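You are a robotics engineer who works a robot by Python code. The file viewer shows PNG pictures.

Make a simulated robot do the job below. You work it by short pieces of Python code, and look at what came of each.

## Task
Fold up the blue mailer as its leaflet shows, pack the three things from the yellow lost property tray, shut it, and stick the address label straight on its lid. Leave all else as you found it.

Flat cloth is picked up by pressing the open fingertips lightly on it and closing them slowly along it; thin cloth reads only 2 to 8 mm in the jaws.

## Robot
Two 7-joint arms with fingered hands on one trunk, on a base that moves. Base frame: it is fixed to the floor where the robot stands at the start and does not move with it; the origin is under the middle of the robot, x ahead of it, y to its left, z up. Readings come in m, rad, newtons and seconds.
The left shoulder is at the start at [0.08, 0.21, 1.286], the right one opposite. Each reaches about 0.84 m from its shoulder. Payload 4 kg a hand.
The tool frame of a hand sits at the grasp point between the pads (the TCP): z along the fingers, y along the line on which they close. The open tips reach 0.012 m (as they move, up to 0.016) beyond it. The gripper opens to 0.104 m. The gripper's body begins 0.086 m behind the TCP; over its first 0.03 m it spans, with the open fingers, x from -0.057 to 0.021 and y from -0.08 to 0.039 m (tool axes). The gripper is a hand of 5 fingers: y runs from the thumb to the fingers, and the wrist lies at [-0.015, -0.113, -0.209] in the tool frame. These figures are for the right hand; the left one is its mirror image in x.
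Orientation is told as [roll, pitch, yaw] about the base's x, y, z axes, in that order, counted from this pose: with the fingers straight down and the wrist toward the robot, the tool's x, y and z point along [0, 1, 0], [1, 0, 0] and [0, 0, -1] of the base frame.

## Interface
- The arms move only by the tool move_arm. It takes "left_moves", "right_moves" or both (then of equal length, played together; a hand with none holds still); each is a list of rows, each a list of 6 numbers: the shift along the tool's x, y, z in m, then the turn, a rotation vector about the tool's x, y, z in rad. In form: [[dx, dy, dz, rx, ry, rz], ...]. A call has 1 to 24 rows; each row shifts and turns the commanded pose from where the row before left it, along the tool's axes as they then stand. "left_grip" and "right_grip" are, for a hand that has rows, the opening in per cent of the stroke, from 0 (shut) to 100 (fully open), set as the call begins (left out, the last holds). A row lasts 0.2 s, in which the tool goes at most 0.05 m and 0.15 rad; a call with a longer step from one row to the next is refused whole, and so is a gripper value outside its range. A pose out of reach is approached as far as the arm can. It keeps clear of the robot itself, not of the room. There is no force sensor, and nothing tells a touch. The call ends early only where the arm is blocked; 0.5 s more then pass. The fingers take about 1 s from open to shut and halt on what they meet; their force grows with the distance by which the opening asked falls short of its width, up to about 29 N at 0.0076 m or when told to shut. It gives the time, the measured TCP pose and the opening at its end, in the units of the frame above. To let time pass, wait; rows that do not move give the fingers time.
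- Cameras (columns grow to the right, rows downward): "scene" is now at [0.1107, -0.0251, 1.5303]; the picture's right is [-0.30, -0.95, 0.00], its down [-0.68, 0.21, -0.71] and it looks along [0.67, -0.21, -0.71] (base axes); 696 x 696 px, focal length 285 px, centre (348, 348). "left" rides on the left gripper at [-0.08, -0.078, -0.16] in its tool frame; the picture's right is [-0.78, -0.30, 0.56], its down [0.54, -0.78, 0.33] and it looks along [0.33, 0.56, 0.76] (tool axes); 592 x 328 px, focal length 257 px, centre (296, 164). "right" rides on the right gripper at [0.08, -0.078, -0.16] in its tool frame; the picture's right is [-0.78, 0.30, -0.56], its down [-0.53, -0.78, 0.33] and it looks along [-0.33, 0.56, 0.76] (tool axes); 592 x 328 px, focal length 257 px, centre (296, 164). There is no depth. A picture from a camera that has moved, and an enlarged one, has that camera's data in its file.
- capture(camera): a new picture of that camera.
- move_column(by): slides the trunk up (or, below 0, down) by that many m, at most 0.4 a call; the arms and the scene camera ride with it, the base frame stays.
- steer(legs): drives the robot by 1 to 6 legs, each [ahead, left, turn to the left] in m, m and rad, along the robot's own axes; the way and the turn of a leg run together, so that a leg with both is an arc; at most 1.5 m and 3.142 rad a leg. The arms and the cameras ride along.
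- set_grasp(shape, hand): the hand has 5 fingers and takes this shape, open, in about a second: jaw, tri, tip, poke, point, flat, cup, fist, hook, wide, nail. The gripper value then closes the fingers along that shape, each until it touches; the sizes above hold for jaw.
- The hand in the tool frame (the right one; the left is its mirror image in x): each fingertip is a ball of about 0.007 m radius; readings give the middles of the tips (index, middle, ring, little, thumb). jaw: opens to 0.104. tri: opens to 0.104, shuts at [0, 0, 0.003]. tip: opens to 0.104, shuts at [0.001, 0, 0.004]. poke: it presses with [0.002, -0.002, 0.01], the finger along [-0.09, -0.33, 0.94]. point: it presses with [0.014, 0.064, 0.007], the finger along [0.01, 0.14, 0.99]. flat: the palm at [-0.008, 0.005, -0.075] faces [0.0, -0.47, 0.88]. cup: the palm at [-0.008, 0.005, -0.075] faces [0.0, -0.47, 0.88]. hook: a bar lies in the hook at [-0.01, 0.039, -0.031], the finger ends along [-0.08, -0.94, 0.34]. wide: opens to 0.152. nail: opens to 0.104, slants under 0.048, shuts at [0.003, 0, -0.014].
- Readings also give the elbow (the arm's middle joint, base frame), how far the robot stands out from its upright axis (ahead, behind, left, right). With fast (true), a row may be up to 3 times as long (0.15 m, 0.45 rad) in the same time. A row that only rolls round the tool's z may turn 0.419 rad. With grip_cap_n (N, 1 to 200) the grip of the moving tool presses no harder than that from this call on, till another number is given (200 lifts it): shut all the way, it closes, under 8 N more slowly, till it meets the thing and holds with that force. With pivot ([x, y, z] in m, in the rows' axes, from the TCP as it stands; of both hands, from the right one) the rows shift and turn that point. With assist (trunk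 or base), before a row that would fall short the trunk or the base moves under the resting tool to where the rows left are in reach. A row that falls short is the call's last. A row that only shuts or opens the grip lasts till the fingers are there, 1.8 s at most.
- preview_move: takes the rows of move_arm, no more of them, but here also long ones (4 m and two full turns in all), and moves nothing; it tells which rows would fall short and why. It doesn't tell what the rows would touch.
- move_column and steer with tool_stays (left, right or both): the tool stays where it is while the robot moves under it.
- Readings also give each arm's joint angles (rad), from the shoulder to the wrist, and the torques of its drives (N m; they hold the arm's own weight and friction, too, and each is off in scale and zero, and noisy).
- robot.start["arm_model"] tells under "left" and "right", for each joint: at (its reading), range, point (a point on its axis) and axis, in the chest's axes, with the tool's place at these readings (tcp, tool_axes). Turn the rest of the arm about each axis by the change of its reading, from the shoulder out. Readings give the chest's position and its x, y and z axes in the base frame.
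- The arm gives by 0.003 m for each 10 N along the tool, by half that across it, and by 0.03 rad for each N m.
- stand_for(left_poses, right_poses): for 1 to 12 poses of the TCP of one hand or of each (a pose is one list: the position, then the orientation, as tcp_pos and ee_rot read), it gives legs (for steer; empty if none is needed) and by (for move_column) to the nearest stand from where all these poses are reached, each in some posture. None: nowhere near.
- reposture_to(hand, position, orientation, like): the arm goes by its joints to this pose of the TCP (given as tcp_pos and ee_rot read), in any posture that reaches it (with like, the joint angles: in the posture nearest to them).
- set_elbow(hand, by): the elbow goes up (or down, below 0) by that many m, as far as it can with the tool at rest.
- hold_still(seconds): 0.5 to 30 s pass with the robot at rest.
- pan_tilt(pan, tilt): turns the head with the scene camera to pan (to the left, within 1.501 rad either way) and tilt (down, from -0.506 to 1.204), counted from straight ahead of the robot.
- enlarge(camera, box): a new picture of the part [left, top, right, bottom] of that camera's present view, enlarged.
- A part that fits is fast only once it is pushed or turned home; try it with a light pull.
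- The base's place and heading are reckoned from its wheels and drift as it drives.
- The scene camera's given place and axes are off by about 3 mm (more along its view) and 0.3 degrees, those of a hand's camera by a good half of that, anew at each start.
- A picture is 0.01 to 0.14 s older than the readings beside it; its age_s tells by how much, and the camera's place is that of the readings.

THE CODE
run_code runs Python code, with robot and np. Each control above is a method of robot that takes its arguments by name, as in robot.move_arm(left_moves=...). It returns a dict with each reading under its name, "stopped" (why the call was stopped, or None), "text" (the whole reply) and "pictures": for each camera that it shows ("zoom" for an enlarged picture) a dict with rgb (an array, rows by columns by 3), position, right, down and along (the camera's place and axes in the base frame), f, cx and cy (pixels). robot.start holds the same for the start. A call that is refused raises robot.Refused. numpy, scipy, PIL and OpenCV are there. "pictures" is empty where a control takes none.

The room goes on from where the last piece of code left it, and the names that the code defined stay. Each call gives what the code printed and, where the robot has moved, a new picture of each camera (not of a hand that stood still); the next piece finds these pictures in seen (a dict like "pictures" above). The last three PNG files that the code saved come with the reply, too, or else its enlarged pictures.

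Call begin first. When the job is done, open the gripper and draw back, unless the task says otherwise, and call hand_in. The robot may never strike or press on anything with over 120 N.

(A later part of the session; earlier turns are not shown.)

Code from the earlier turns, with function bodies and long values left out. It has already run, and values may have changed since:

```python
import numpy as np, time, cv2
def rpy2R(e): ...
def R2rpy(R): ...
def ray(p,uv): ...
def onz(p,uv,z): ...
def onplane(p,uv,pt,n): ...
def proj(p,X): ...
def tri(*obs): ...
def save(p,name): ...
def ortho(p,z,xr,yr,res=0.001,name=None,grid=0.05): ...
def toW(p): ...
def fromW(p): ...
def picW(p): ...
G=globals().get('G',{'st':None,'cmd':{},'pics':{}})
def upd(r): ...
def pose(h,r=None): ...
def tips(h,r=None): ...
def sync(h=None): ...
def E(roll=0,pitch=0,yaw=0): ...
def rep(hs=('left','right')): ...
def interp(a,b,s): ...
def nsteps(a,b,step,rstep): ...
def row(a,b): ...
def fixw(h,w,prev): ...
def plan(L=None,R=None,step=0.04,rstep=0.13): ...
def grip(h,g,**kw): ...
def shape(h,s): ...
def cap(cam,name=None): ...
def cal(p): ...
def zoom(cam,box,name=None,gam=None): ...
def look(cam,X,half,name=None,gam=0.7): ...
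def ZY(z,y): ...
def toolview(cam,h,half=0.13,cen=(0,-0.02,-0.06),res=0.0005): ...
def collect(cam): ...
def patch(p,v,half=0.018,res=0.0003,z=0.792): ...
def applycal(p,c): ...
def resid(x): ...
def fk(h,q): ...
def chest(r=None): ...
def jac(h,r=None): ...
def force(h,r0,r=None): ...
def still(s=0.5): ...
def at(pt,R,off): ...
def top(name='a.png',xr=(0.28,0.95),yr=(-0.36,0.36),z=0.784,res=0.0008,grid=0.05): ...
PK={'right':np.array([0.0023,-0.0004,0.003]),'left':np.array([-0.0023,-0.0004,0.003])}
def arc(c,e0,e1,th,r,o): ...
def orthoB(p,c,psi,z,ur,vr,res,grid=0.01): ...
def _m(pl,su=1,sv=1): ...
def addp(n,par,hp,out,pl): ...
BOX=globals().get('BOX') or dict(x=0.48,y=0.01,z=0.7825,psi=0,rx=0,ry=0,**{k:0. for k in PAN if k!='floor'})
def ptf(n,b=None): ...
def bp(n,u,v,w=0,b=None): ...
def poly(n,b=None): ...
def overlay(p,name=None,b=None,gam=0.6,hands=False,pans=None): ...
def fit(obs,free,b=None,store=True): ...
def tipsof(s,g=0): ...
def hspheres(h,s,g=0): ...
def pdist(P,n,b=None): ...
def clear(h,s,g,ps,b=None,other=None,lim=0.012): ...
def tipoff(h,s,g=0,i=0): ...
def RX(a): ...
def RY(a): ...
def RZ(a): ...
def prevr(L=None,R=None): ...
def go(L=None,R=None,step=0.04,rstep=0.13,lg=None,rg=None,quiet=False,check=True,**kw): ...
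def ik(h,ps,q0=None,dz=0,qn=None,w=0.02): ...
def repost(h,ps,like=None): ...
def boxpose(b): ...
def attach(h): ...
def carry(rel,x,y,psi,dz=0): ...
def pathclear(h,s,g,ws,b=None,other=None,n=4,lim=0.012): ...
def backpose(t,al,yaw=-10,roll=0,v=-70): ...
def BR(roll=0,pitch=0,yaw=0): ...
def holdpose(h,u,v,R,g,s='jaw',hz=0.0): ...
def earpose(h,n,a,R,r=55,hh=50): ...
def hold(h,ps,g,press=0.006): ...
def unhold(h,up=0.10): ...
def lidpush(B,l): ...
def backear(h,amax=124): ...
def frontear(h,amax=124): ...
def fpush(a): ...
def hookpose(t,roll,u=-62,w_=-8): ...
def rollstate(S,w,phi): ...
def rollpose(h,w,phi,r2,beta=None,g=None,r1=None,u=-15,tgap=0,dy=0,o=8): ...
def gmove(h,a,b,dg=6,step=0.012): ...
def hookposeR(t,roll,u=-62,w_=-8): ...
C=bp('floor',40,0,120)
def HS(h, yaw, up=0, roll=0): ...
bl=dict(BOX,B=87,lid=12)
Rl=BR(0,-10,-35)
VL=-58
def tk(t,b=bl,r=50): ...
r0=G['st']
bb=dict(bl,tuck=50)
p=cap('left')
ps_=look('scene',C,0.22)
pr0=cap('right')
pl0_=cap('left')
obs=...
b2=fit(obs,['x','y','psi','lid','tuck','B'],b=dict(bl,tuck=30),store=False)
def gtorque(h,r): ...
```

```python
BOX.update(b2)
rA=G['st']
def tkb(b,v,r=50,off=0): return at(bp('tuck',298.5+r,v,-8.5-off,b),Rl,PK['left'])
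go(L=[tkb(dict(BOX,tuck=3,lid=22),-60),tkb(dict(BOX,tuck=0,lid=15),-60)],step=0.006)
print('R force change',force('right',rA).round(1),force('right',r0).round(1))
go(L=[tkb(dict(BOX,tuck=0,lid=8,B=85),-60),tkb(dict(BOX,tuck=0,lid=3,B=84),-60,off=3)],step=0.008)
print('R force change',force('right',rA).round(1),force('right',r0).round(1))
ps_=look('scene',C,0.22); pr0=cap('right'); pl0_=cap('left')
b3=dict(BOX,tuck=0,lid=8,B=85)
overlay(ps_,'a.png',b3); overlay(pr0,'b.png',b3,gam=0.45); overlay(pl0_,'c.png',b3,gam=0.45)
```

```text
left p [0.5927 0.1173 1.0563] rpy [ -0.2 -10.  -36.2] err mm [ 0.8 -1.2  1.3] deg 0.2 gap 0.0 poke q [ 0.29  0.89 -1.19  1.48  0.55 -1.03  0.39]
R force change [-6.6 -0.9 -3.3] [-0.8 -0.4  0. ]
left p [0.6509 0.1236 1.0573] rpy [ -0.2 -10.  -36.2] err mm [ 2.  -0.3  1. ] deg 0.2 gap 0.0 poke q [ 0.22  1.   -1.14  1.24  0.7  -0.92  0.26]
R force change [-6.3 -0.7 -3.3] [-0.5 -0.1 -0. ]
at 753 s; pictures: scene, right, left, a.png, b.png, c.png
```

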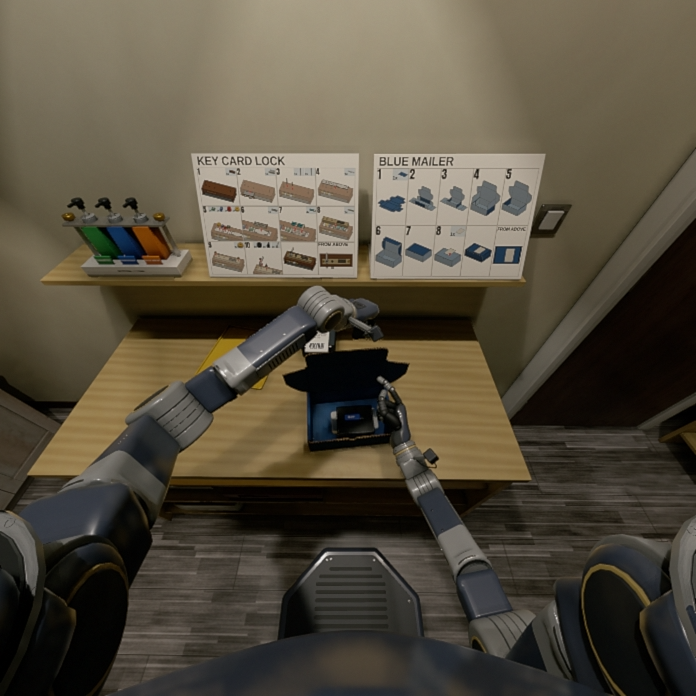

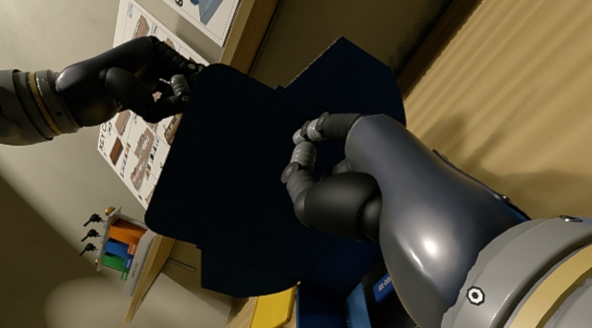

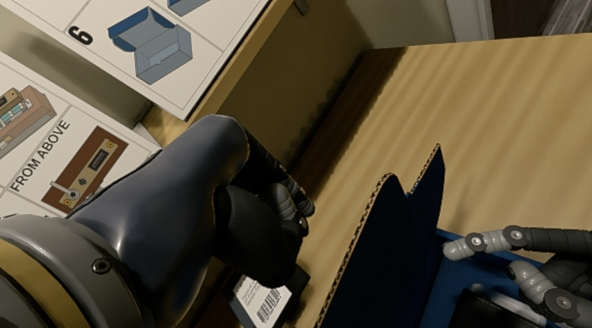

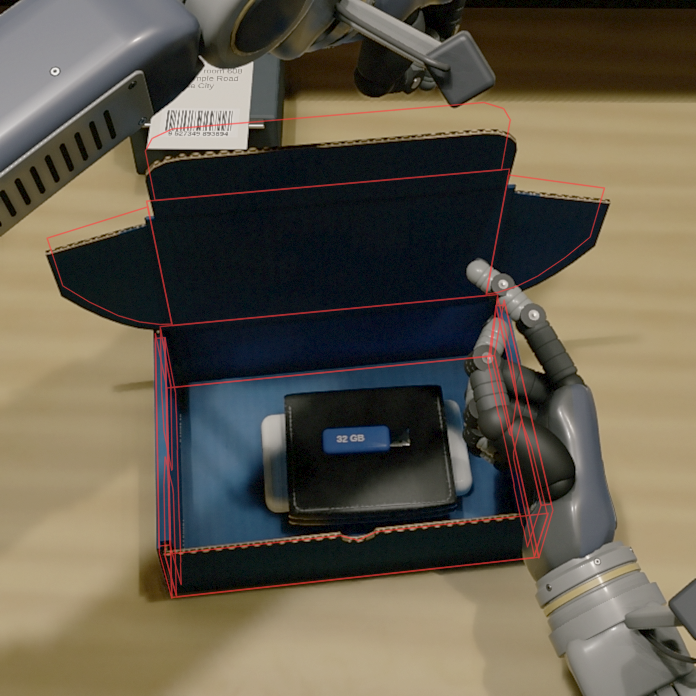

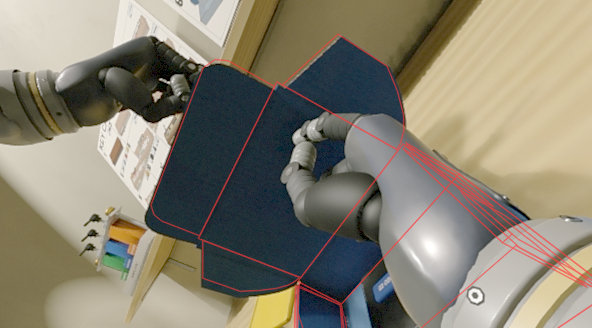

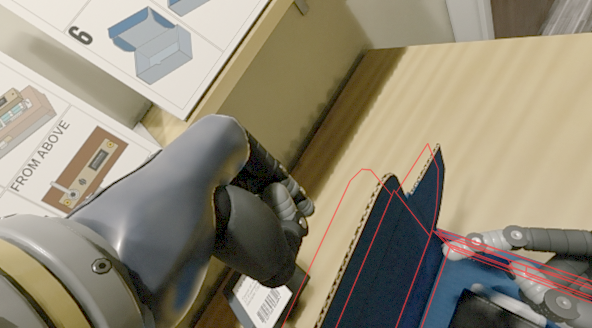

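```python
obs=[(ps_,'F',-149.5,117.3,(165,553)),(ps_,'F',-139,0,(356,541)),(ps_,'dR',269,-172.5,(610,201)),(ps_,'dL',269,172.5,(46,253)),(ps_,'lid',298.5,-109,(513,186)),(ps_,'lid',298.5,109,(146,217)),(ps_,'lid',149,109,(169,324)),(ps_,'tuck',365,87,(166,157)),(ps_,'tuck',365,-87,(495,132)),
(pr0,'dR',269,-172.5,(342,37)),(pr0,'dL',269,172.5,(201,288)),(pr0,'lid',298.5,109,(197,247)),(pl0_,'dR',269,-172.5,(438,143))]
b3=fit(obs,['x','y','psi','lid','tuck','B'],b=b3)
overlay(ps_,'a.png',b3)
bl=dict(BOX,B=87,lid=24)
for VT,dd in((-10,13),(-20,16)):
  for yaw,up,roll in((50,20,0),(45,25,0),(40,25,5),(55,20,5),(50,25,10),(35,25,0)):
    Rr=HS('right',yaw,up,roll); pr=at(bp('lid',298.5-dd,VT,8.5,bl),Rr,tipoff('right','point'))
    q,e,el,wr=ik('right',pr)
    print(VT,dd,yaw,up,roll,[clear('right','point',0,pr,dict(bl,tuck=t),lim=0.02).get('tuck') for t in(60,70,80,90)],{k:v for k,v in clear('right','point',0,pr,bl,lim=0.03).items() if k not in('tuck','lid')},q.round(2),round(e,4))
```

```text
{'x': 0.5368, 'y': 0.1722, 'psi': 5.6, 'lid': 14.3, 'tuck': 0.2, 'B': 84.2} res mm [0.9 1.3 2.  0.4 0.7 2.1 1.5 3.7 3.4 2.4 3.8 2.2 2.8]
-10 13 50 20 0 ['f0tip 8', 'f0tip 7', 'th 3', 'th -9'] {'F': 'palm 17'} [-0.37  0.08 -0.29  0.81  0.41  1.01  1.48] 0.0
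-10 13 45 25 0 ['f0tip 8', 'f0tip 7', 'th 6', 'th -5'] {'F': 'palm 9'} [-0.55  0.19 -0.25  0.62  0.61  1.22  1.43] 0.0
-10 13 40 25 5 ['f0tip 8', 'f0tip 7', 'f0tip 6', 'th -1'] {'F': 'palm 3'} [-0.71  0.32 -0.11  0.4   0.68  1.39  1.35] 0.0
-10 13 55 20 5 ['f0tip 8', 'f0tip 7', 'f0tip 6', 'th -5'] {'F': 'palm 10'} [-0.35  0.11 -0.24  0.71  0.22  1.09  1.57] 0.0
-10 13 50 25 10 ['f0tip 8', 'f0tip 7', 'f0tip 6', 'th 2'] {'F': 'palm -5', 'table': 'wrist 15'} [-0.59  0.31 -0.09  0.34  0.39  1.41  1.49] 0.0
-10 13 35 25 0 ['f0tip 8', 'f0tip 7', 'f0tip 6', 'th -4'] {'F': 'palm 9'} [-0.75  0.3  -0.15  0.48  0.85  1.36  1.29] 0.0
-20 16 50 20 0 ['f0tip 10', 'f0tip 10', 'th 6', 'th -6'] {'F': 'palm 14'} [-0.35  0.07 -0.27  0.8   0.36  1.01  1.52] 0.0
-20 16 45 25 0 ['f0tip 10', 'f0tip 10', 'th 9', 'th -2'] {'F': 'palm 7'} [-0.52  0.18 -0.24  0.62  0.57  1.21  1.46] 0.0
-20 16 40 25 5 ['f0tip 10', 'f0tip 10', 'f0tip 9', 'th 2'] {'F': 'palm -1', 'table': 'wrist 29'} [-0.68  0.31 -0.11  0.4   0.65  1.39  1.37] 0.0
-20 16 55 20 5 ['f0tip 10', 'f0tip 10', 'f0tip 9', 'th -2'] {'F': 'palm 7'} [-0.32  0.11 -0.22  0.7   0.18  1.09  1.61] 0.0
-20 16 50 25 10 ['f0tip 10', 'f0tip 10', 'f0tip 9', 'th 5'] {'F': 'palm -8', 'table': 'wrist 11'} [-0.56  0.31 -0.08  0.33  0.35  1.41  1.51] 0.0
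-20 16 35 25 0 ['f0tip 10', 'f0tip 10', 'f0tip 9', 'th -1'] {'F': 'palm 7'} [-0.72  0.29 -0.16  0.49  0.82  1.35  1.31] 0.0
at 753 s; pictures: a.png
```

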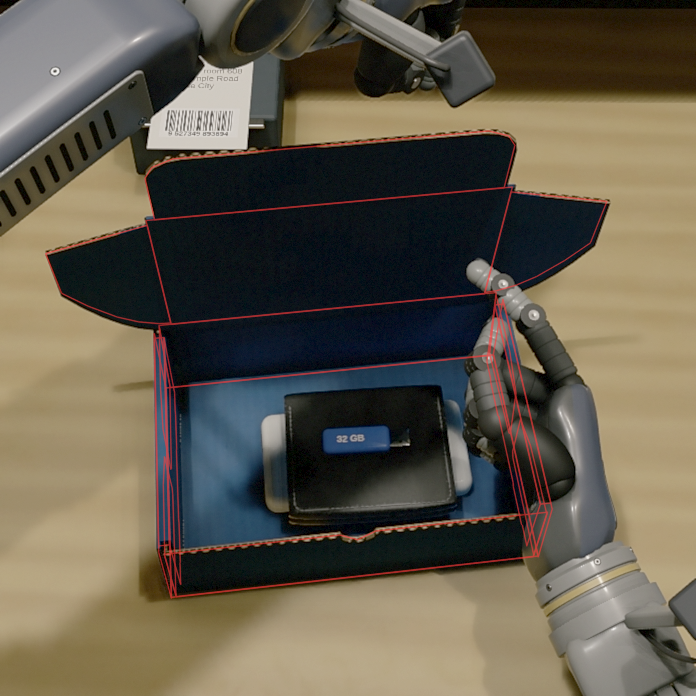

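```python
bl=dict(BOX,B=87,lid=25.5); VT=-12; VL=-12
Rr=HS('right',50,19,0); pr=at(bp('lid',298.5-14,VT,8.0,bl),Rr,tipoff('right','point'))
c=G['cmd']['right']; w1=(c[0]+[-0.03,0,0.015],c[1])
pathclear('right','point',0,[c,w1,pr],lim=0.012)
go(R=[w1,pr],step=0.02)
def tk(t,b=None,r=54,off=0): return at(bp('tuck',298.5+r,VL,-9-off,dict(b or bl,tuck=t)),Rl,PK['left'])
Rl=BR(0,-10,-40)
print(clear('left','poke',0,tk(0,BOX,off=10),BOX))
go(L=[tk(0,BOX,off=12)],step=0.02)
r0=G['st']
go(L=[tk(0,BOX),tk(5),tk(15),tk(27),tk(38)],step=0.006)
print(force('left',r0).round(1),force('right',r0).round(1),tips('left')[0],tips('right')[0],G['st']['right_fingertips'][0])
bb=dict(bl,tuck=38)
ps_=look('scene',C,0.22); pr0=cap('right'); pl0_=cap('left')
overlay(ps_,'a.png',bb); overlay(pr0,'b.png',bb,gam=0.45); overlay(pl0_,'c.png',bb,gam=0.45)
```

```text
right p [0.5124 0.1983 0.9637] rpy [109.2   0.  -34.5] err mm [0.8 0.9 0.8] deg 0.3 gap 0.0001 point q [ 1.4  -0.26 -1.49  0.84  2.81 -0.99 -1.38]
{'tuck': 'th 8'}
left p [0.613  0.1661 1.0632] rpy [ -0.3 -10.1 -34.4] err mm [-0.3 -3.4  1.2] deg 0.4 gap 0.0 poke q [ 0.41  0.91 -1.18  1.48  0.64 -1.01  0.29]
left p [0.5236 0.1608 1.0326] rpy [ -0.1 -10.4 -34.2] err mm [3.8 0.5 2.1] deg 0.5 gap 0.0 poke q [ 0.58  0.66 -1.36  1.79  0.38 -1.1   0.4 ]
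[-5.5 -3.7 -5.5] [3.6 2.2 2.3] [0.5268 0.156  1.0294] [0.5582 0.1599 0.9732] [0.0126, 0.0608, 0.001]
at 760 s; pictures: scene, right, left, a.png, b.png, c.png
```

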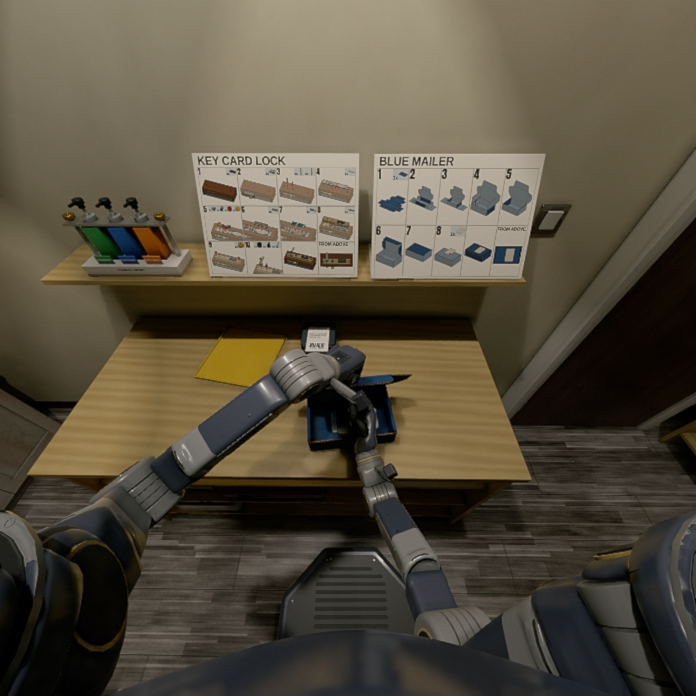

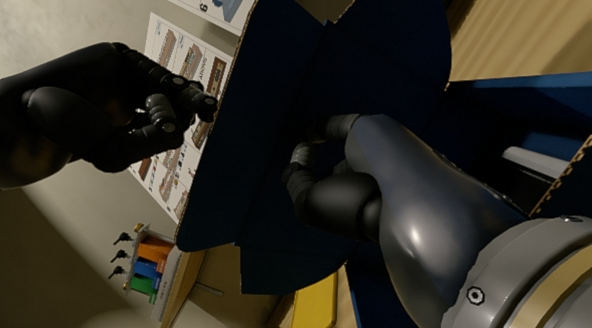

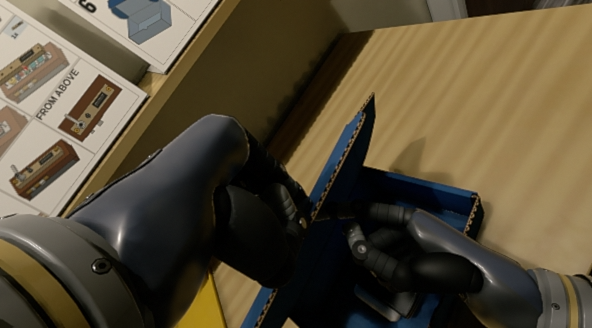

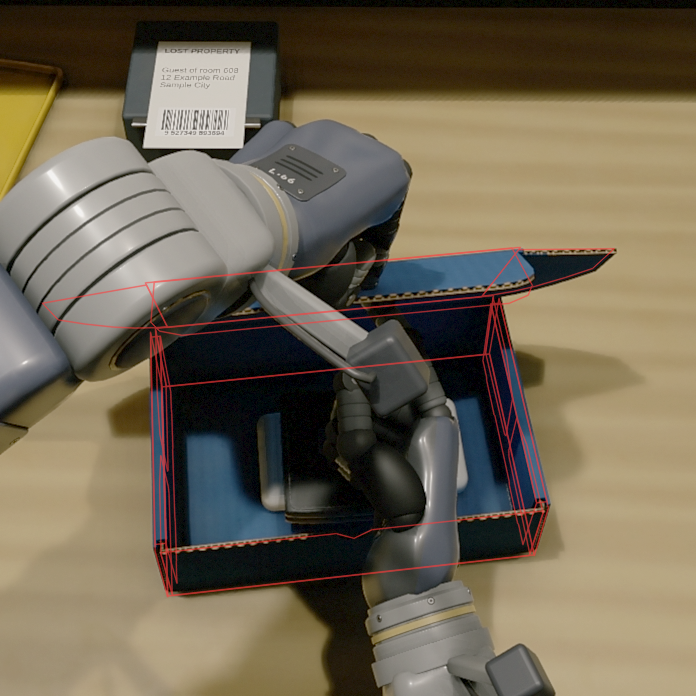

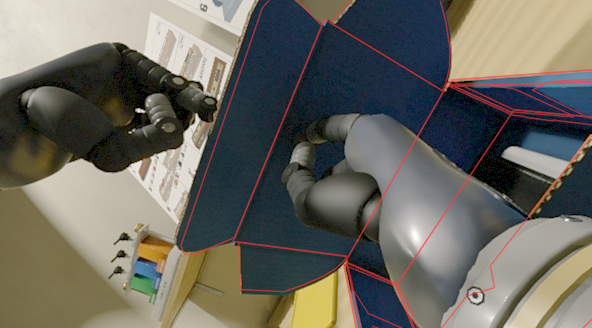

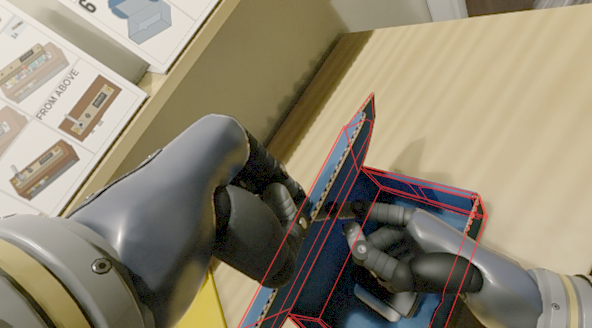

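```python
for t in (50,65,80,95,110): print(t,clear('left','poke',0,tk(t),dict(bl,tuck=t),('right','point',0,pr),lim=0.04))
go(L=[tk(48,r=52),tk(58,r=52),tk(68,r=52),tk(78,r=52)],step=0.006)
print(force('left',r0).round(1),force('right',r0).round(1),tips('left')[0],tips('right')[0],G['st']['right_fingertips'][0])
bb=dict(bl,tuck=73)
ps_=look('scene',C,0.22); pr0=cap('right'); pl0_=cap('left')
overlay(ps_,'a.png',bb); overlay(pr0,'b.png',bb,gam=0.45); overlay(pl0_,'c.png',bb,gam=0.45)
```

```text
50 {'tuck': 'f0tip 1', 'other': 'f0tip 19'}
65 {'tuck': 'f0tip 1', 'other': 'f0tip 6'}
80 {'lid': 'f2 37', 'tuck': 'f0tip 1', 'other': 'f0tip -8'}
95 {'lid': 'f2 23', 'tuck': 'f0tip 1', 'other': 'f0tip -22'}
110 {'lid': 'f2 9', 'tuck': 'f0tip 1', 'other': 'f0tip -27'}
left p [0.5099 0.1582 0.9985] rpy [ -0.4 -10.5 -34.5] err mm [ 0.3 -1.1  3.1] deg 0.7 gap 0.0 poke q [ 0.64  0.57 -1.45  1.75  0.3  -1.01  0.39]
[-2.7 -1.9 -6.2] [-0.  -2.3  1.8] [0.5058 0.1565 0.996 ] [0.5593 0.1577 0.9753] [0.0146, 0.0635, -0.0016]
at 762 s; pictures: scene, right, left, a.png, b.png, c.png
```

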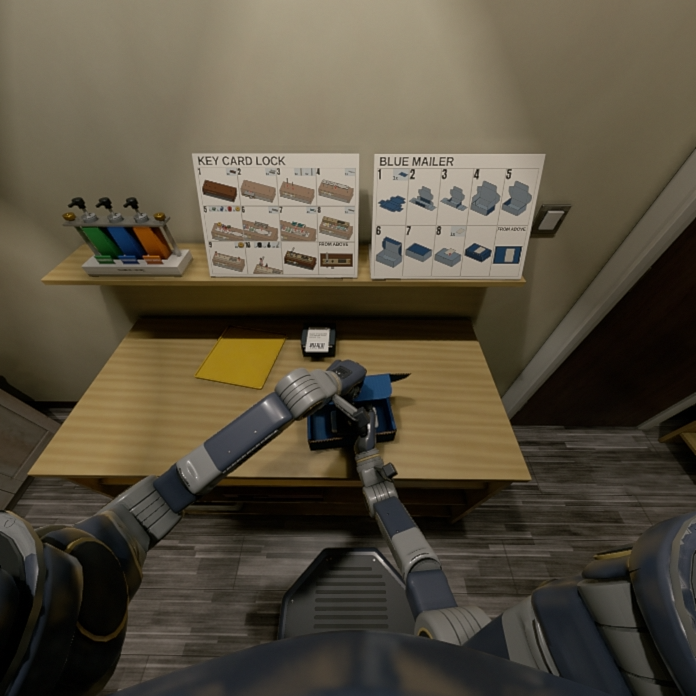

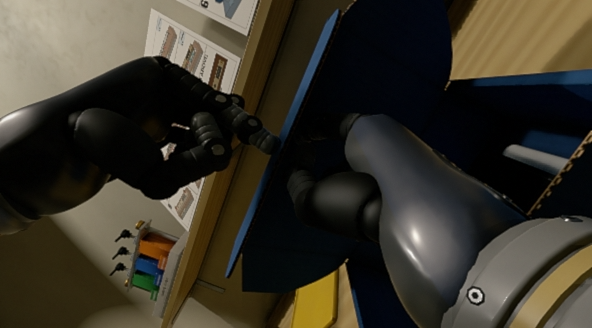

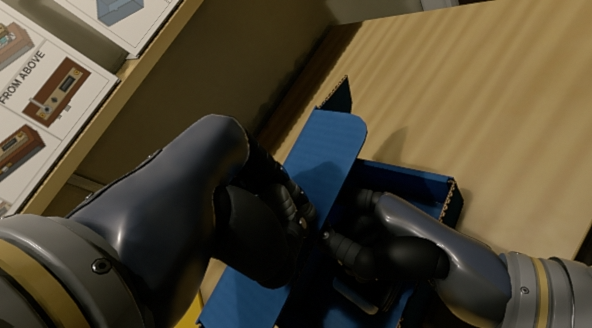

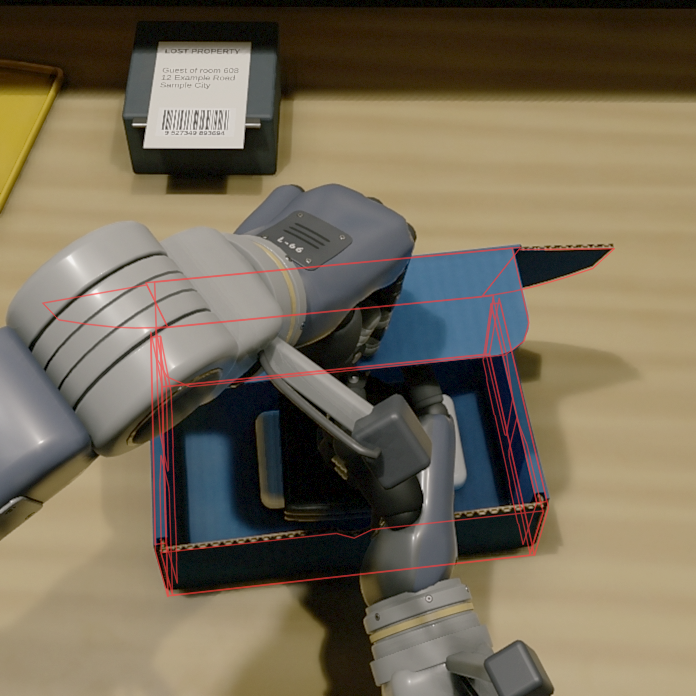

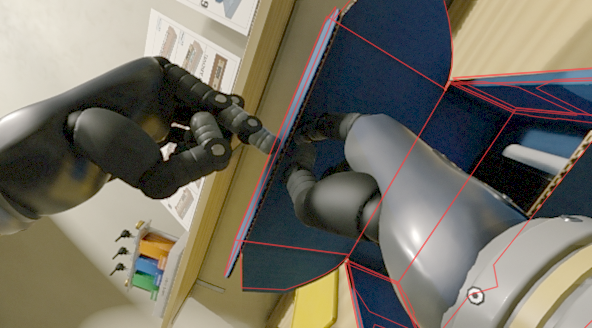

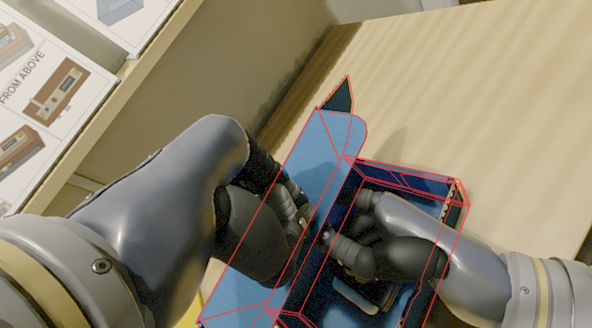

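```python
bb=dict(bl,tuck=76,lid=25)
c=G['cmd']['right']; ux=RZ(BOX['psi'])@[1,0,0]; vy=RZ(BOX['psi'])@[0,1,0]
w1=(c[0]-0.015*ux-0.02*vy+[0,0,-0.006],c[1]); w2=(c[0]-0.05*ux-0.12*vy+[0,0,-0.004],c[1]); w3=(c[0]-0.06*ux-0.2*vy+[0,0,0.0],HS('right',50,8,0))
pathclear('right','point',0,[c,w1,w2,w3],bb,lim=0.012)
go(R=[w1],step=0.005,quiet=True); go(R=[w2,w3],step=0.015)
ps_=look('scene',C,0.22); pr0=cap('right'); pl0_=cap('left')
overlay(ps_,'a.png',bb); overlay(pr0,'b.png',bb,gam=0.45); overlay(pl0_,'c.png',bb,gam=0.45)
```

```text
seg 0 0.25 {'lid': 'f0tip 5', 'tuck': 'th 8'}
  seg 0 0.5 {'lid': 'f0tip 9', 'tuck': 'th 9'}
  seg 0 0.75 {'tuck': 'f0tip 11'}
  seg 0 1.0 {'tuck': 'f0tip 12'}
  seg 1 0.25 {'tuck': 'f0tip 10'}
  seg 1 0.5 {'tuck': 'f0tip 8'}
  seg 1 0.75 {'tuck': 'f0tip 7'}
right p [ 0.4705 -0.0085  0.962 ] rpy [ 98.    0.2 -34.7] err mm [-0.9 -1.  -0.9] deg 0.4 gap 0.0003 point q [ 0.96 -0.26 -0.3   1.23  1.96 -1.13 -0.65]
at 767 s; pictures: scene, right, a.png, b.png, c.png
```

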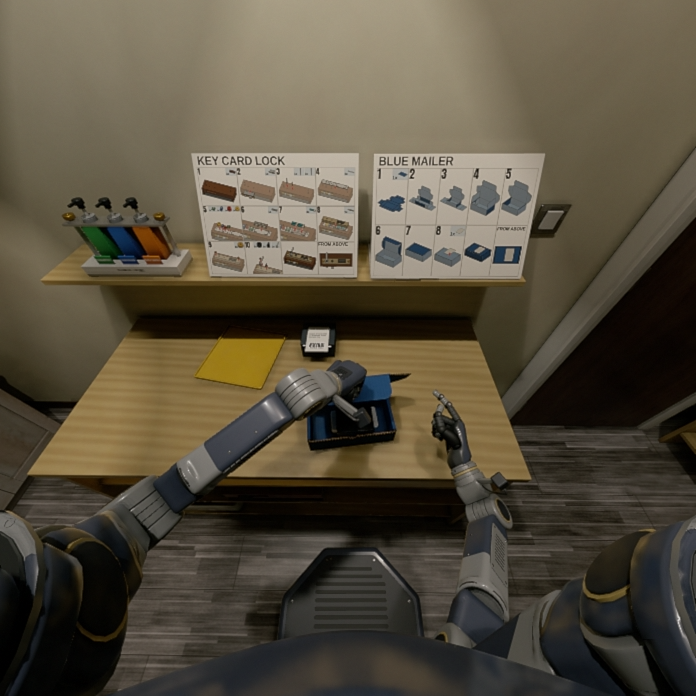

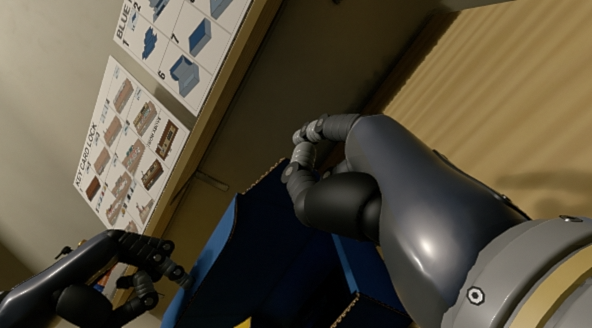

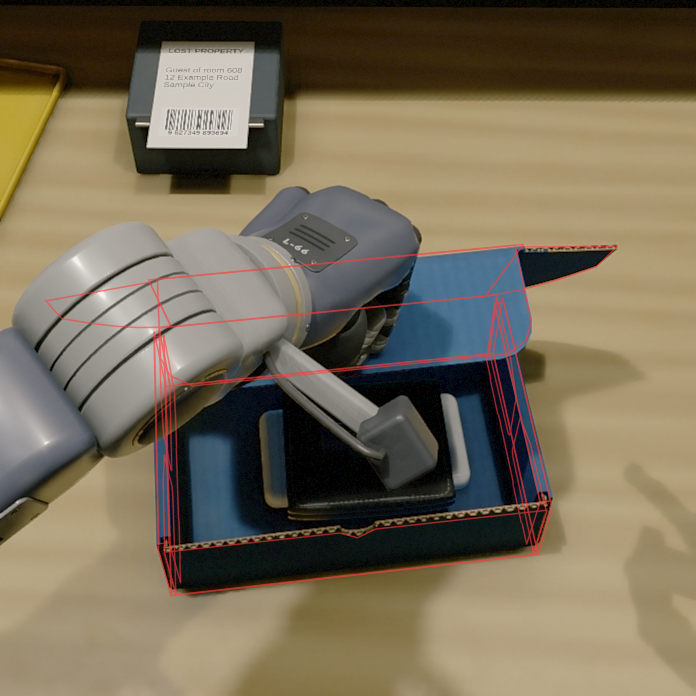

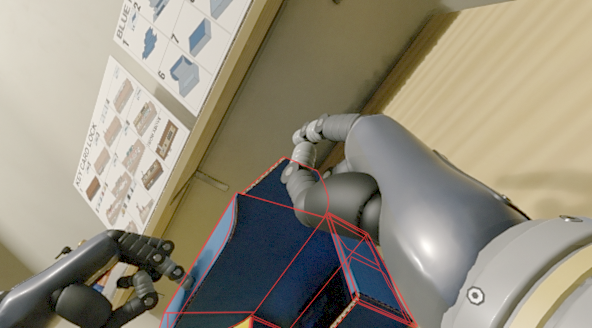

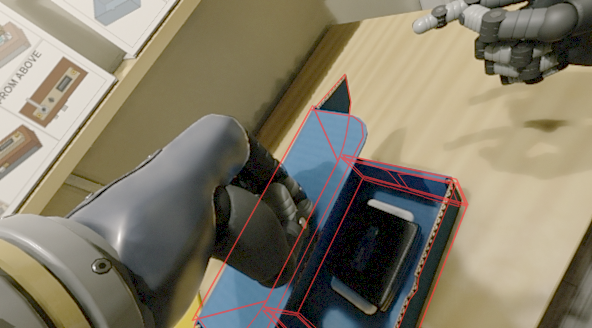

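```python
bl2=dict(bl,lid=24.5)
ws=[]
for t,pt in((88,-14),(97,-18),(106,-22),(114,-25)):
    Rl=BR(0,pt,-40); ws.append(tk(t,bl2,r=52)); print(t,clear('left','poke',0,ws[-1],dict(bl2,tuck=t),lim=0.03))
go(L=ws,step=0.005)
print(force('left',r0).round(1),tips('left')[0])
bb=dict(bl2,tuck=110)
ps_=look('scene',C,0.22); pr0=cap('right'); pl0_=cap('left')
overlay(ps_,'a.png',bb); overlay(pr0,'b.png',bb,gam=0.45); overlay(pl0_,'c.png',bb,gam=0.45)
```

```text
88 {'tuck': 'f0tip 1'}
97 {'lid': 'f2 27', 'tuck': 'f0tip 1'}
106 {'lid': 'f2 21', 'tuck': 'f0tip 1'}
114 {'lid': 'f2 16', 'tuck': 'f0tip 1'}
left p [0.5214 0.1595 0.9688] rpy [ -0.3 -25.  -34.4] err mm [ 0.1 -1.5  2.7] deg 0.3 gap 0.0 poke q [ 1.02  0.37 -1.73  1.69  0.12 -0.56  0.28]
[-1.4 -3.2 -3.4] [0.5149 0.1603 0.9659]
at 770 s; pictures: scene, left, a.png, b.png, c.png
```

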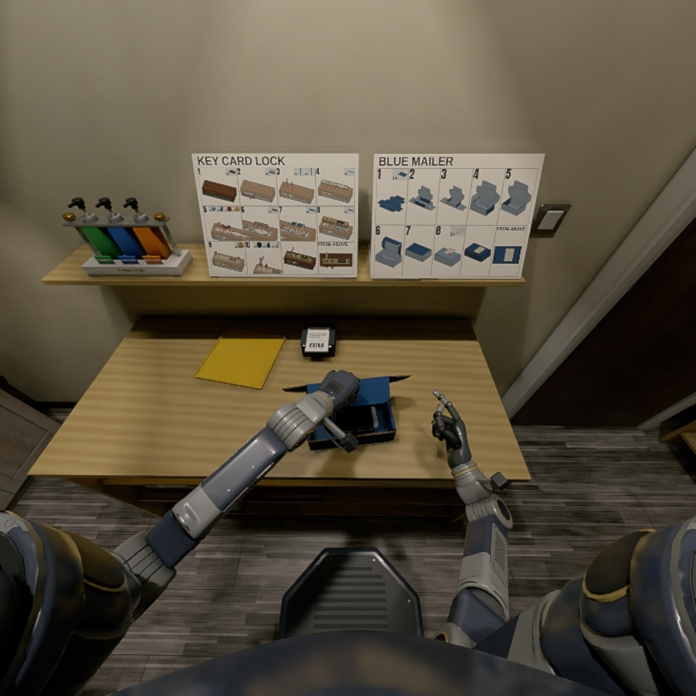

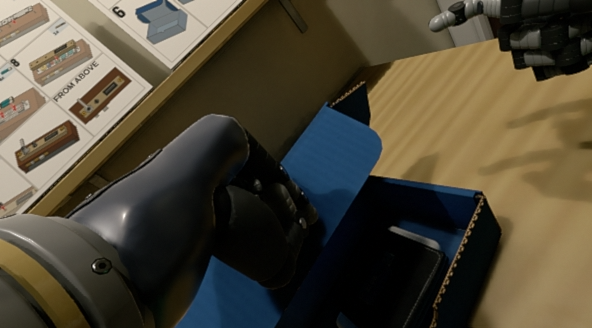

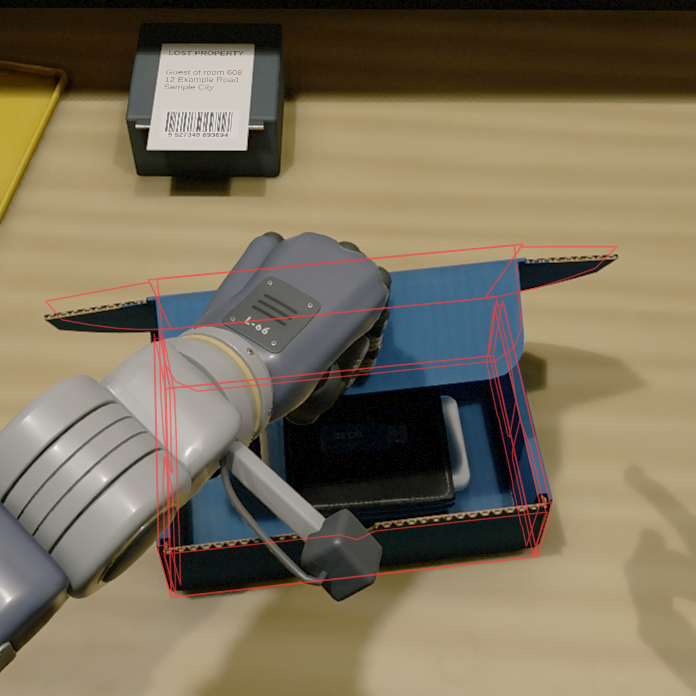

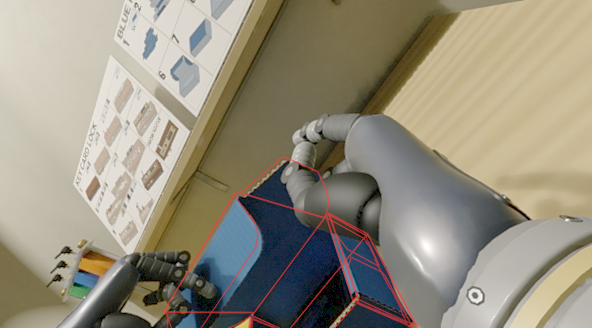

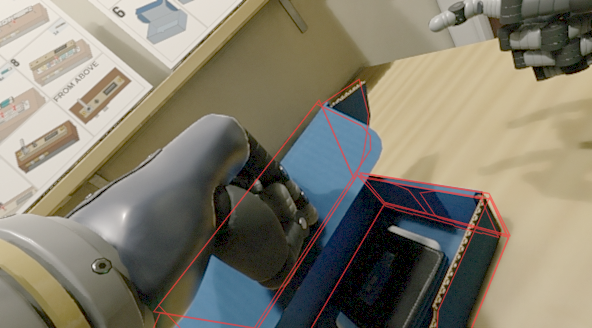

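```python
obs=[(ps_,'F',-149.5,117.3,(164,551)),(ps_,'F',-149.5,-117.3,(545,511)),(ps_,'F',-139,0,(356,539)),(ps_,'dR',269,-172.5,(619,256)),(ps_,'dL',269,172.5,(44,316)),(ps_,'lid',298.5,-109,(525,259)),(ps_,'lid',298.5,109,(147,298)),(ps_,'tuck',365,-87,(497,380)),
(pl0_,'dR',269,-172.5,(366,82)),(pl0_,'lid',298.5,-109,(326,105)),(pl0_,'tuck',358,-99,(382,147)),(pr0,'tuck',358,-99,(262,238))]
b4=fit(obs,['x','y','psi','lid','tuck'],b=bb,store=False)
overlay(ps_,'a.png',b4); overlay(pr0,'b.png',b4,gam=0.45); overlay(pl0_,'c.png',b4,gam=0.45)
R_,t_=ptf('tuck',b4); print(((tips('left')[0]-t_)@R_*1000).round(1))
```

```text
{'x': 0.5381, 'y': 0.1731, 'psi': 5.8, 'lid': 28.9, 'tuck': 109.4} res mm [1.1 0.9 0.9 2.4 0.6 1.6 0.7 2.2 1.3 2.  4.7 3.6]
[342.9 -10.4 -11.5]
at 770 s; pictures: a.png, b.png, c.png
```

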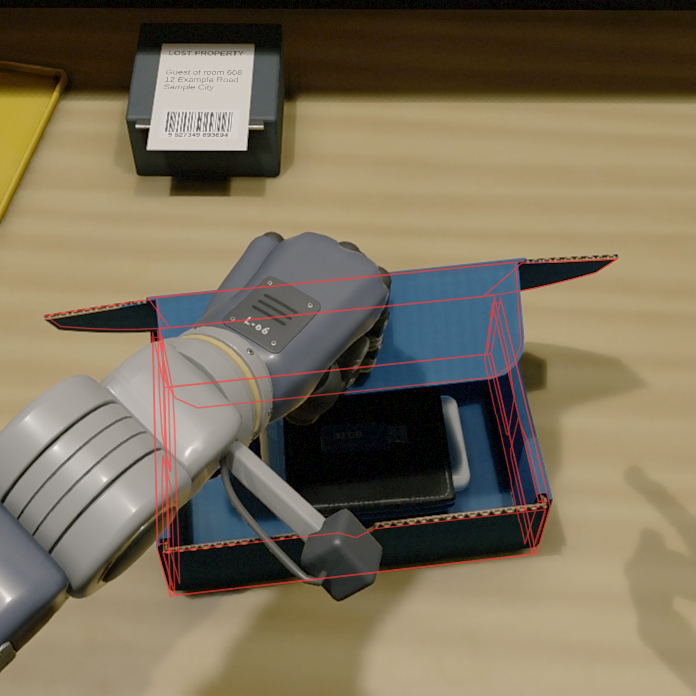

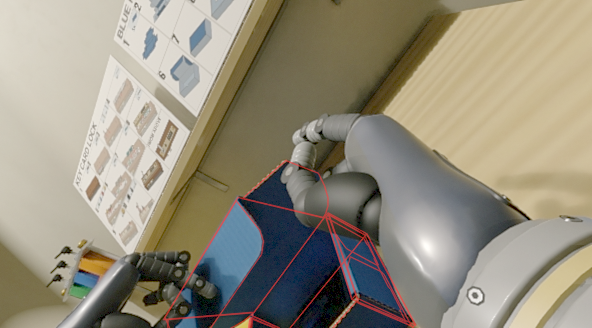

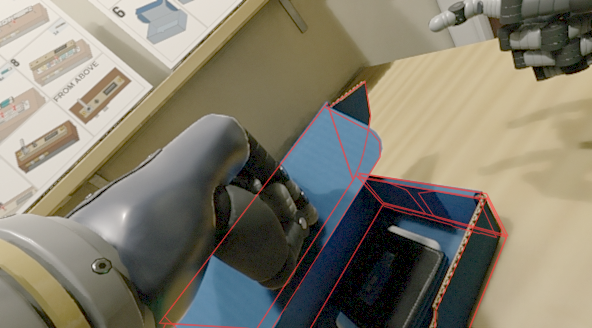

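```python
BOX.update(b4)
go(L=[tk(100,dict(BOX,lid=27),r=46),tk(88,dict(BOX,lid=24),r=48),tk(75,dict(BOX,lid=21),r=48),tk(60,dict(BOX,lid=19),r=48)],step=0.007,quiet=True)
c=G['cmd']['left']
go(L=[c[0]+[-0.01,0.0,0.05],(np.array([0.46,0.36,1.12]),BR(0,-35,-35))])
bb=dict(BOX,tuck=70,lid=16,B=85)
ps_=look('scene',C,0.22); pr0=cap('right'); pl0_=cap('left')
overlay(ps_,'a.png',bb); overlay(pr0,'b.png',bb,gam=0.45); overlay(pl0_,'c.png',bb,gam=0.45)
```

```text
left p [0.4604 0.3599 1.1183] rpy [ -0.3 -35.  -28.9] err mm [ 0.4 -0.1 -1.7] deg 0.3 gap 0.0 poke q [ 1.83  1.1  -2.04  2.22  0.8  -0.27  0.12]
at 776 s; pictures: scene, left, a.png, b.png, c.png
```

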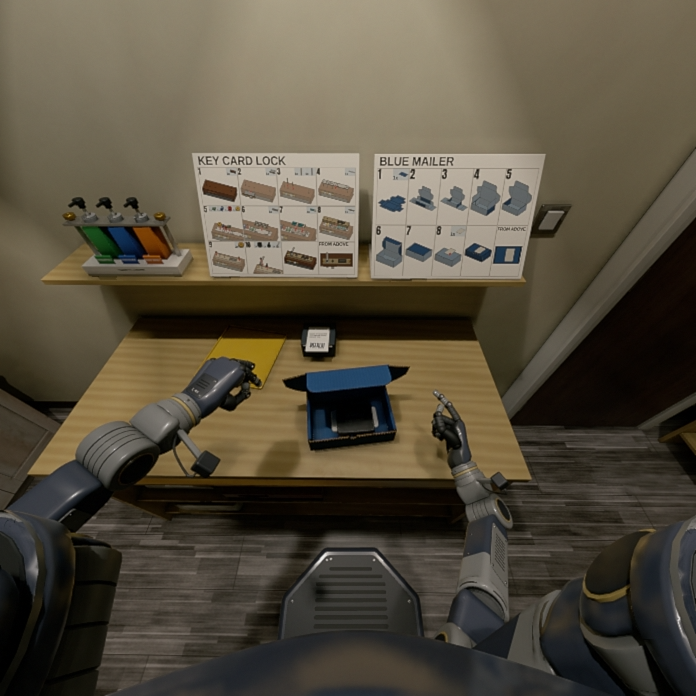

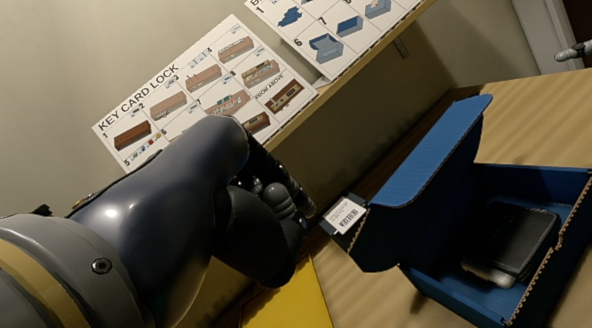

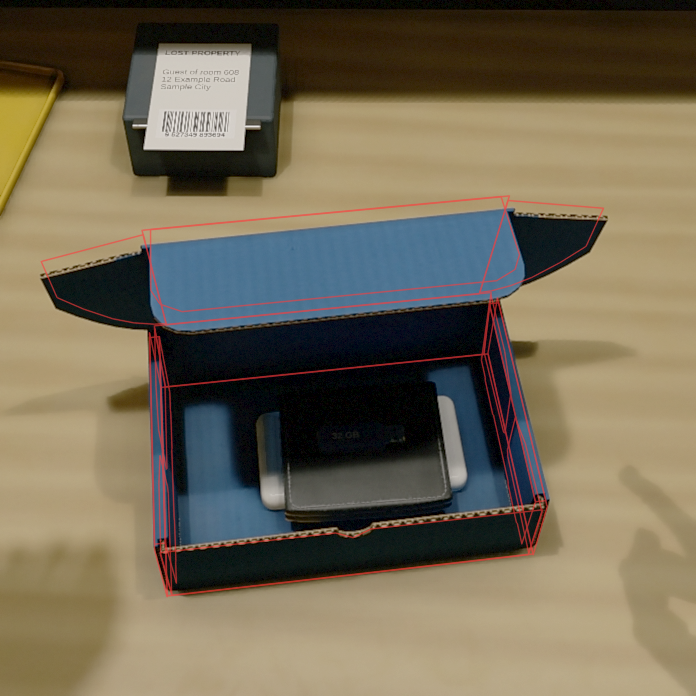

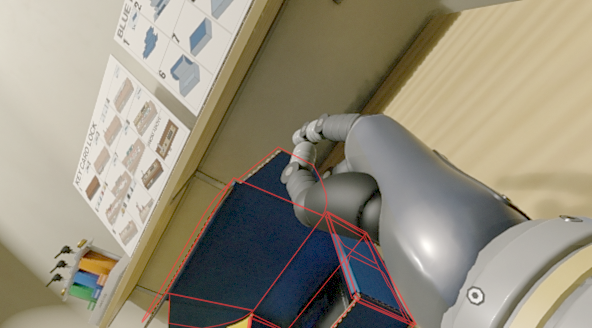

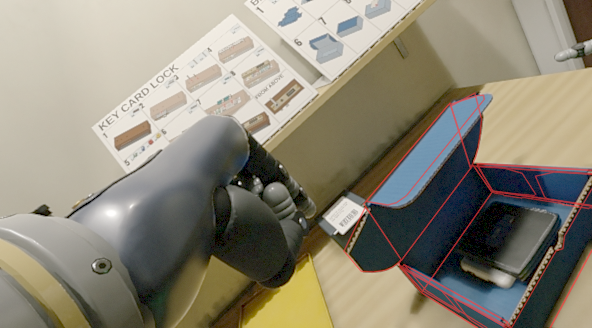

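```python
obs=[(ps_,'F',-149.5,117.3,(161,550)),(ps_,'F',-149.5,-117.3,(543,508)),(ps_,'F',-139,0,(353,537)),(ps_,'dR',269,-172.5,(607,217)),(ps_,'dL',269,172.5,(40,277)),(ps_,'lid',298.5,-109,(514,210)),(ps_,'lid',298.5,109,(141,248)),(ps_,'tuck',365,-87,(497,301)),(ps_,'tuck',365,87,(180,332)),
(pl0_,'tuck',358,-99,(492,97)),(pl0_,'dL',269,172.5,(346,252)),(pr0,'dR',269,-172.5,(281,152))]
fit(obs,['x','y','psi','lid','tuck'],b=bb)
def wallpinch(h,u,depth,tilt,pitch=0):
    s=-1 if h=='left' else 1   # left hand takes right wall
    R=RZ(BOX['psi'])@RY(-tilt)@E(0,pitch,90*s)
    return (bp('floor',u,117*s,74.5-depth),R)
for u,depth,tilt,pitch in((-45,22,25,0),(-42,25,30,0),(-45,22,35,0),(-45,22,25,-10),(-48,20,20,-15)):
    P=wallpinch('left',u,depth,tilt,pitch); q,e,el,wr=ik('left',P)
    print(u,depth,tilt,pitch,clear('left','jaw',35,P,dict(BOX,dR=100,lid=24),lim=0.025),q.round(2),round(e,4))
```

```text
{'x': 0.5392, 'y': 0.1736, 'psi': 5.8, 'lid': 20.1, 'tuck': 68.0} res mm [1.1 0.9 0.7 1.8 2.1 1.5 1.4 1.  1.7 0.8 3.8 3.5]
-45 22 25 0 {'F': 'th 11', 'eFR': 'f1tip 17', 'SR': 'f1tip 14', 'TR': 'f2tip 16', 'IR': 'thtip 14', 'dR': 'palm 22'} [-0.46  0.36 -0.27  1.04  0.38 -0.66 -1.08] 0.0
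-42 25 30 0 {'F': 'th 7', 'eFR': 'f0tip 17', 'SR': 'f2tip 14', 'TR': 'f2tip 16', 'IR': 'thtip 14'} [-0.46  0.33 -0.29  1.04  0.3  -0.57 -1.05] 0.0
-45 22 35 0 {'F': 'th 4', 'eFR': 'f1tip 17', 'SR': 'f1tip 14', 'TR': 'f2tip 14', 'IR': 'thtip 14'} [-0.46  0.28 -0.32  1.08  0.18 -0.5  -0.97] 0.0
-45 22 25 -10 {'F': 'th 8', 'tuck': 'wrist 23', 'eFR': 'thtip 16', 'SR': 'f2tip 13', 'TR': 'f2tip 14', 'IR': 'thtip 13', 'dR': 'palm 19'} [-0.39  0.31 -0.22  1.02  0.78 -0.61 -1.5 ] 0.0
-48 20 20 -15 {'F': 'th 9', 'tuck': 'wrist 5', 'eFR': 'thtip 15', 'SR': 'f2tip 13', 'TR': 'f2tip 13', 'IR': 'thtip 12', 'dR': 'palm 10'} [-0.38  0.33 -0.16  0.97  0.97 -0.7  -1.66] 0.0
at 776 s; pictures: none, as the robot has not moved
```

```python
PL=wallpinch('left',-45,22,25,0)
def dpush(h,a,r=46,hh=50,b=None,yaw=85,up=-10,off=0,roll=0):
    s=-1 if h=='right' else 1; n='dR' if h=='right' else 'dL'
    bb=dict(b or BOX); bb[n]=a
    return at(bp(n,149+hh,s*(109+r),-9-off,bb),HS(h,-s*yaw,up,roll),PK[h]),bb
def lidb(a): return dict(BOX,B=84.5+2.5*np.cos(np.radians(min(a,90))),lid=20+7*np.cos(np.radians(min(a,90))))
for yaw,up in((90,-10),(80,-15),(100,-10)):
  for a in(0,15,45,75,95,115):
    P,bb=dpush('right',a,b=lidb(a) if a else BOX,yaw=yaw,up=up); q,e,el,wr=ik('right',P,dz=-0.13)
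    print(yaw,up,a,clear('right','poke',0,P,bb,('left','jaw',5,PL),lim=0.015),q.round(2),round(e,4))
```

```text
90 -10 0 {'dR': 'f0tip 1'} [ 0.22  0.67  0.32  0.68  1.26 -1.43 -0.33] 0.0
90 -10 15 {'dR': 'f0tip 1'} [ 0.22  0.59  0.32  0.78  1.27 -1.45 -0.31] 0.0
90 -10 45 {'dR': 'f0tip 1', 'other': 'th 7'} [ 0.21  0.51  0.31  0.87  1.3  -1.46 -0.3 ] 0.0
90 -10 75 {'dR': 'f0tip 1', 'other': 'th -14'} [ 0.18  0.44  0.29  0.96  1.33 -1.42 -0.27] 0.0
90 -10 95 {'dR': 'f0tip 1', 'other': 'th -23'} [ 0.15  0.41  0.27  1.    1.35 -1.39 -0.25] 0.0
90 -10 115 {'dR': 'f0tip 1', 'other': 'th -19'} [ 0.12  0.39  0.24  1.03  1.37 -1.34 -0.24] 0.0
80 -15 0 {'dR': 'th 1'} [ 0.17  0.49  0.27  1.01  1.26 -1.24 -0.18] 0.0
80 -15 15 {'dR': 'th -0'} [ 0.18  0.42  0.27  1.08  1.27 -1.26 -0.18] 0.0
80 -15 45 {'dR': 'f0tip 1', 'other': 'th -4'} [ 0.18  0.35  0.26  1.15  1.29 -1.25 -0.18] 0.0
80 -15 75 {'dR': 'f0tip 1', 'other': 'th -23'} [ 0.15  0.28  0.23  1.22  1.31 -1.21 -0.16] 0.0
80 -15 95 {'dR': 'f0tip 1', 'other': 'th -29'} [ 0.13  0.26  0.21  1.25  1.32 -1.17 -0.14] 0.0
80 -15 115 {'dR': 'f0tip 1', 'other': 'th -24'} [ 0.1   0.24  0.18  1.27  1.33 -1.12 -0.13] 0.0
100 -10 0 {'dR': 'f0tip 1'} [ 0.28  0.89  0.35  0.3   1.14 -1.54 -0.5 ] 0.0
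100 -10 15 {'dR': 'f0tip 1'} [ 0.27  0.79  0.34  0.47  1.17 -1.58 -0.45] 0.0
100 -10 45 {'dR': 'f0tip 1'} [ 0.25  0.69  0.33  0.6   1.2  -1.6  -0.41] 0.0
100 -10 75 {'dR': 'f0tip 1', 'other': 'th -3'} [ 0.2   0.61  0.31  0.72  1.24 -1.58 -0.37] 0.0
100 -10 95 {'dR': 'f0tip 1', 'other': 'th -13'} [ 0.17  0.57  0.3   0.78  1.27 -1.56 -0.34] 0.0
100 -10 115 {'lid': 'f1 11', 'SR': 'f2 12', 'TR': 'f2 12', 'dR': 'f0tip 1', 'other': 'th -12'} [ 0.14  0.55  0.28  0.81  1.29 -1.52 -0.33] 0.0
at 776 s; pictures: none, as the robot has not moved
```

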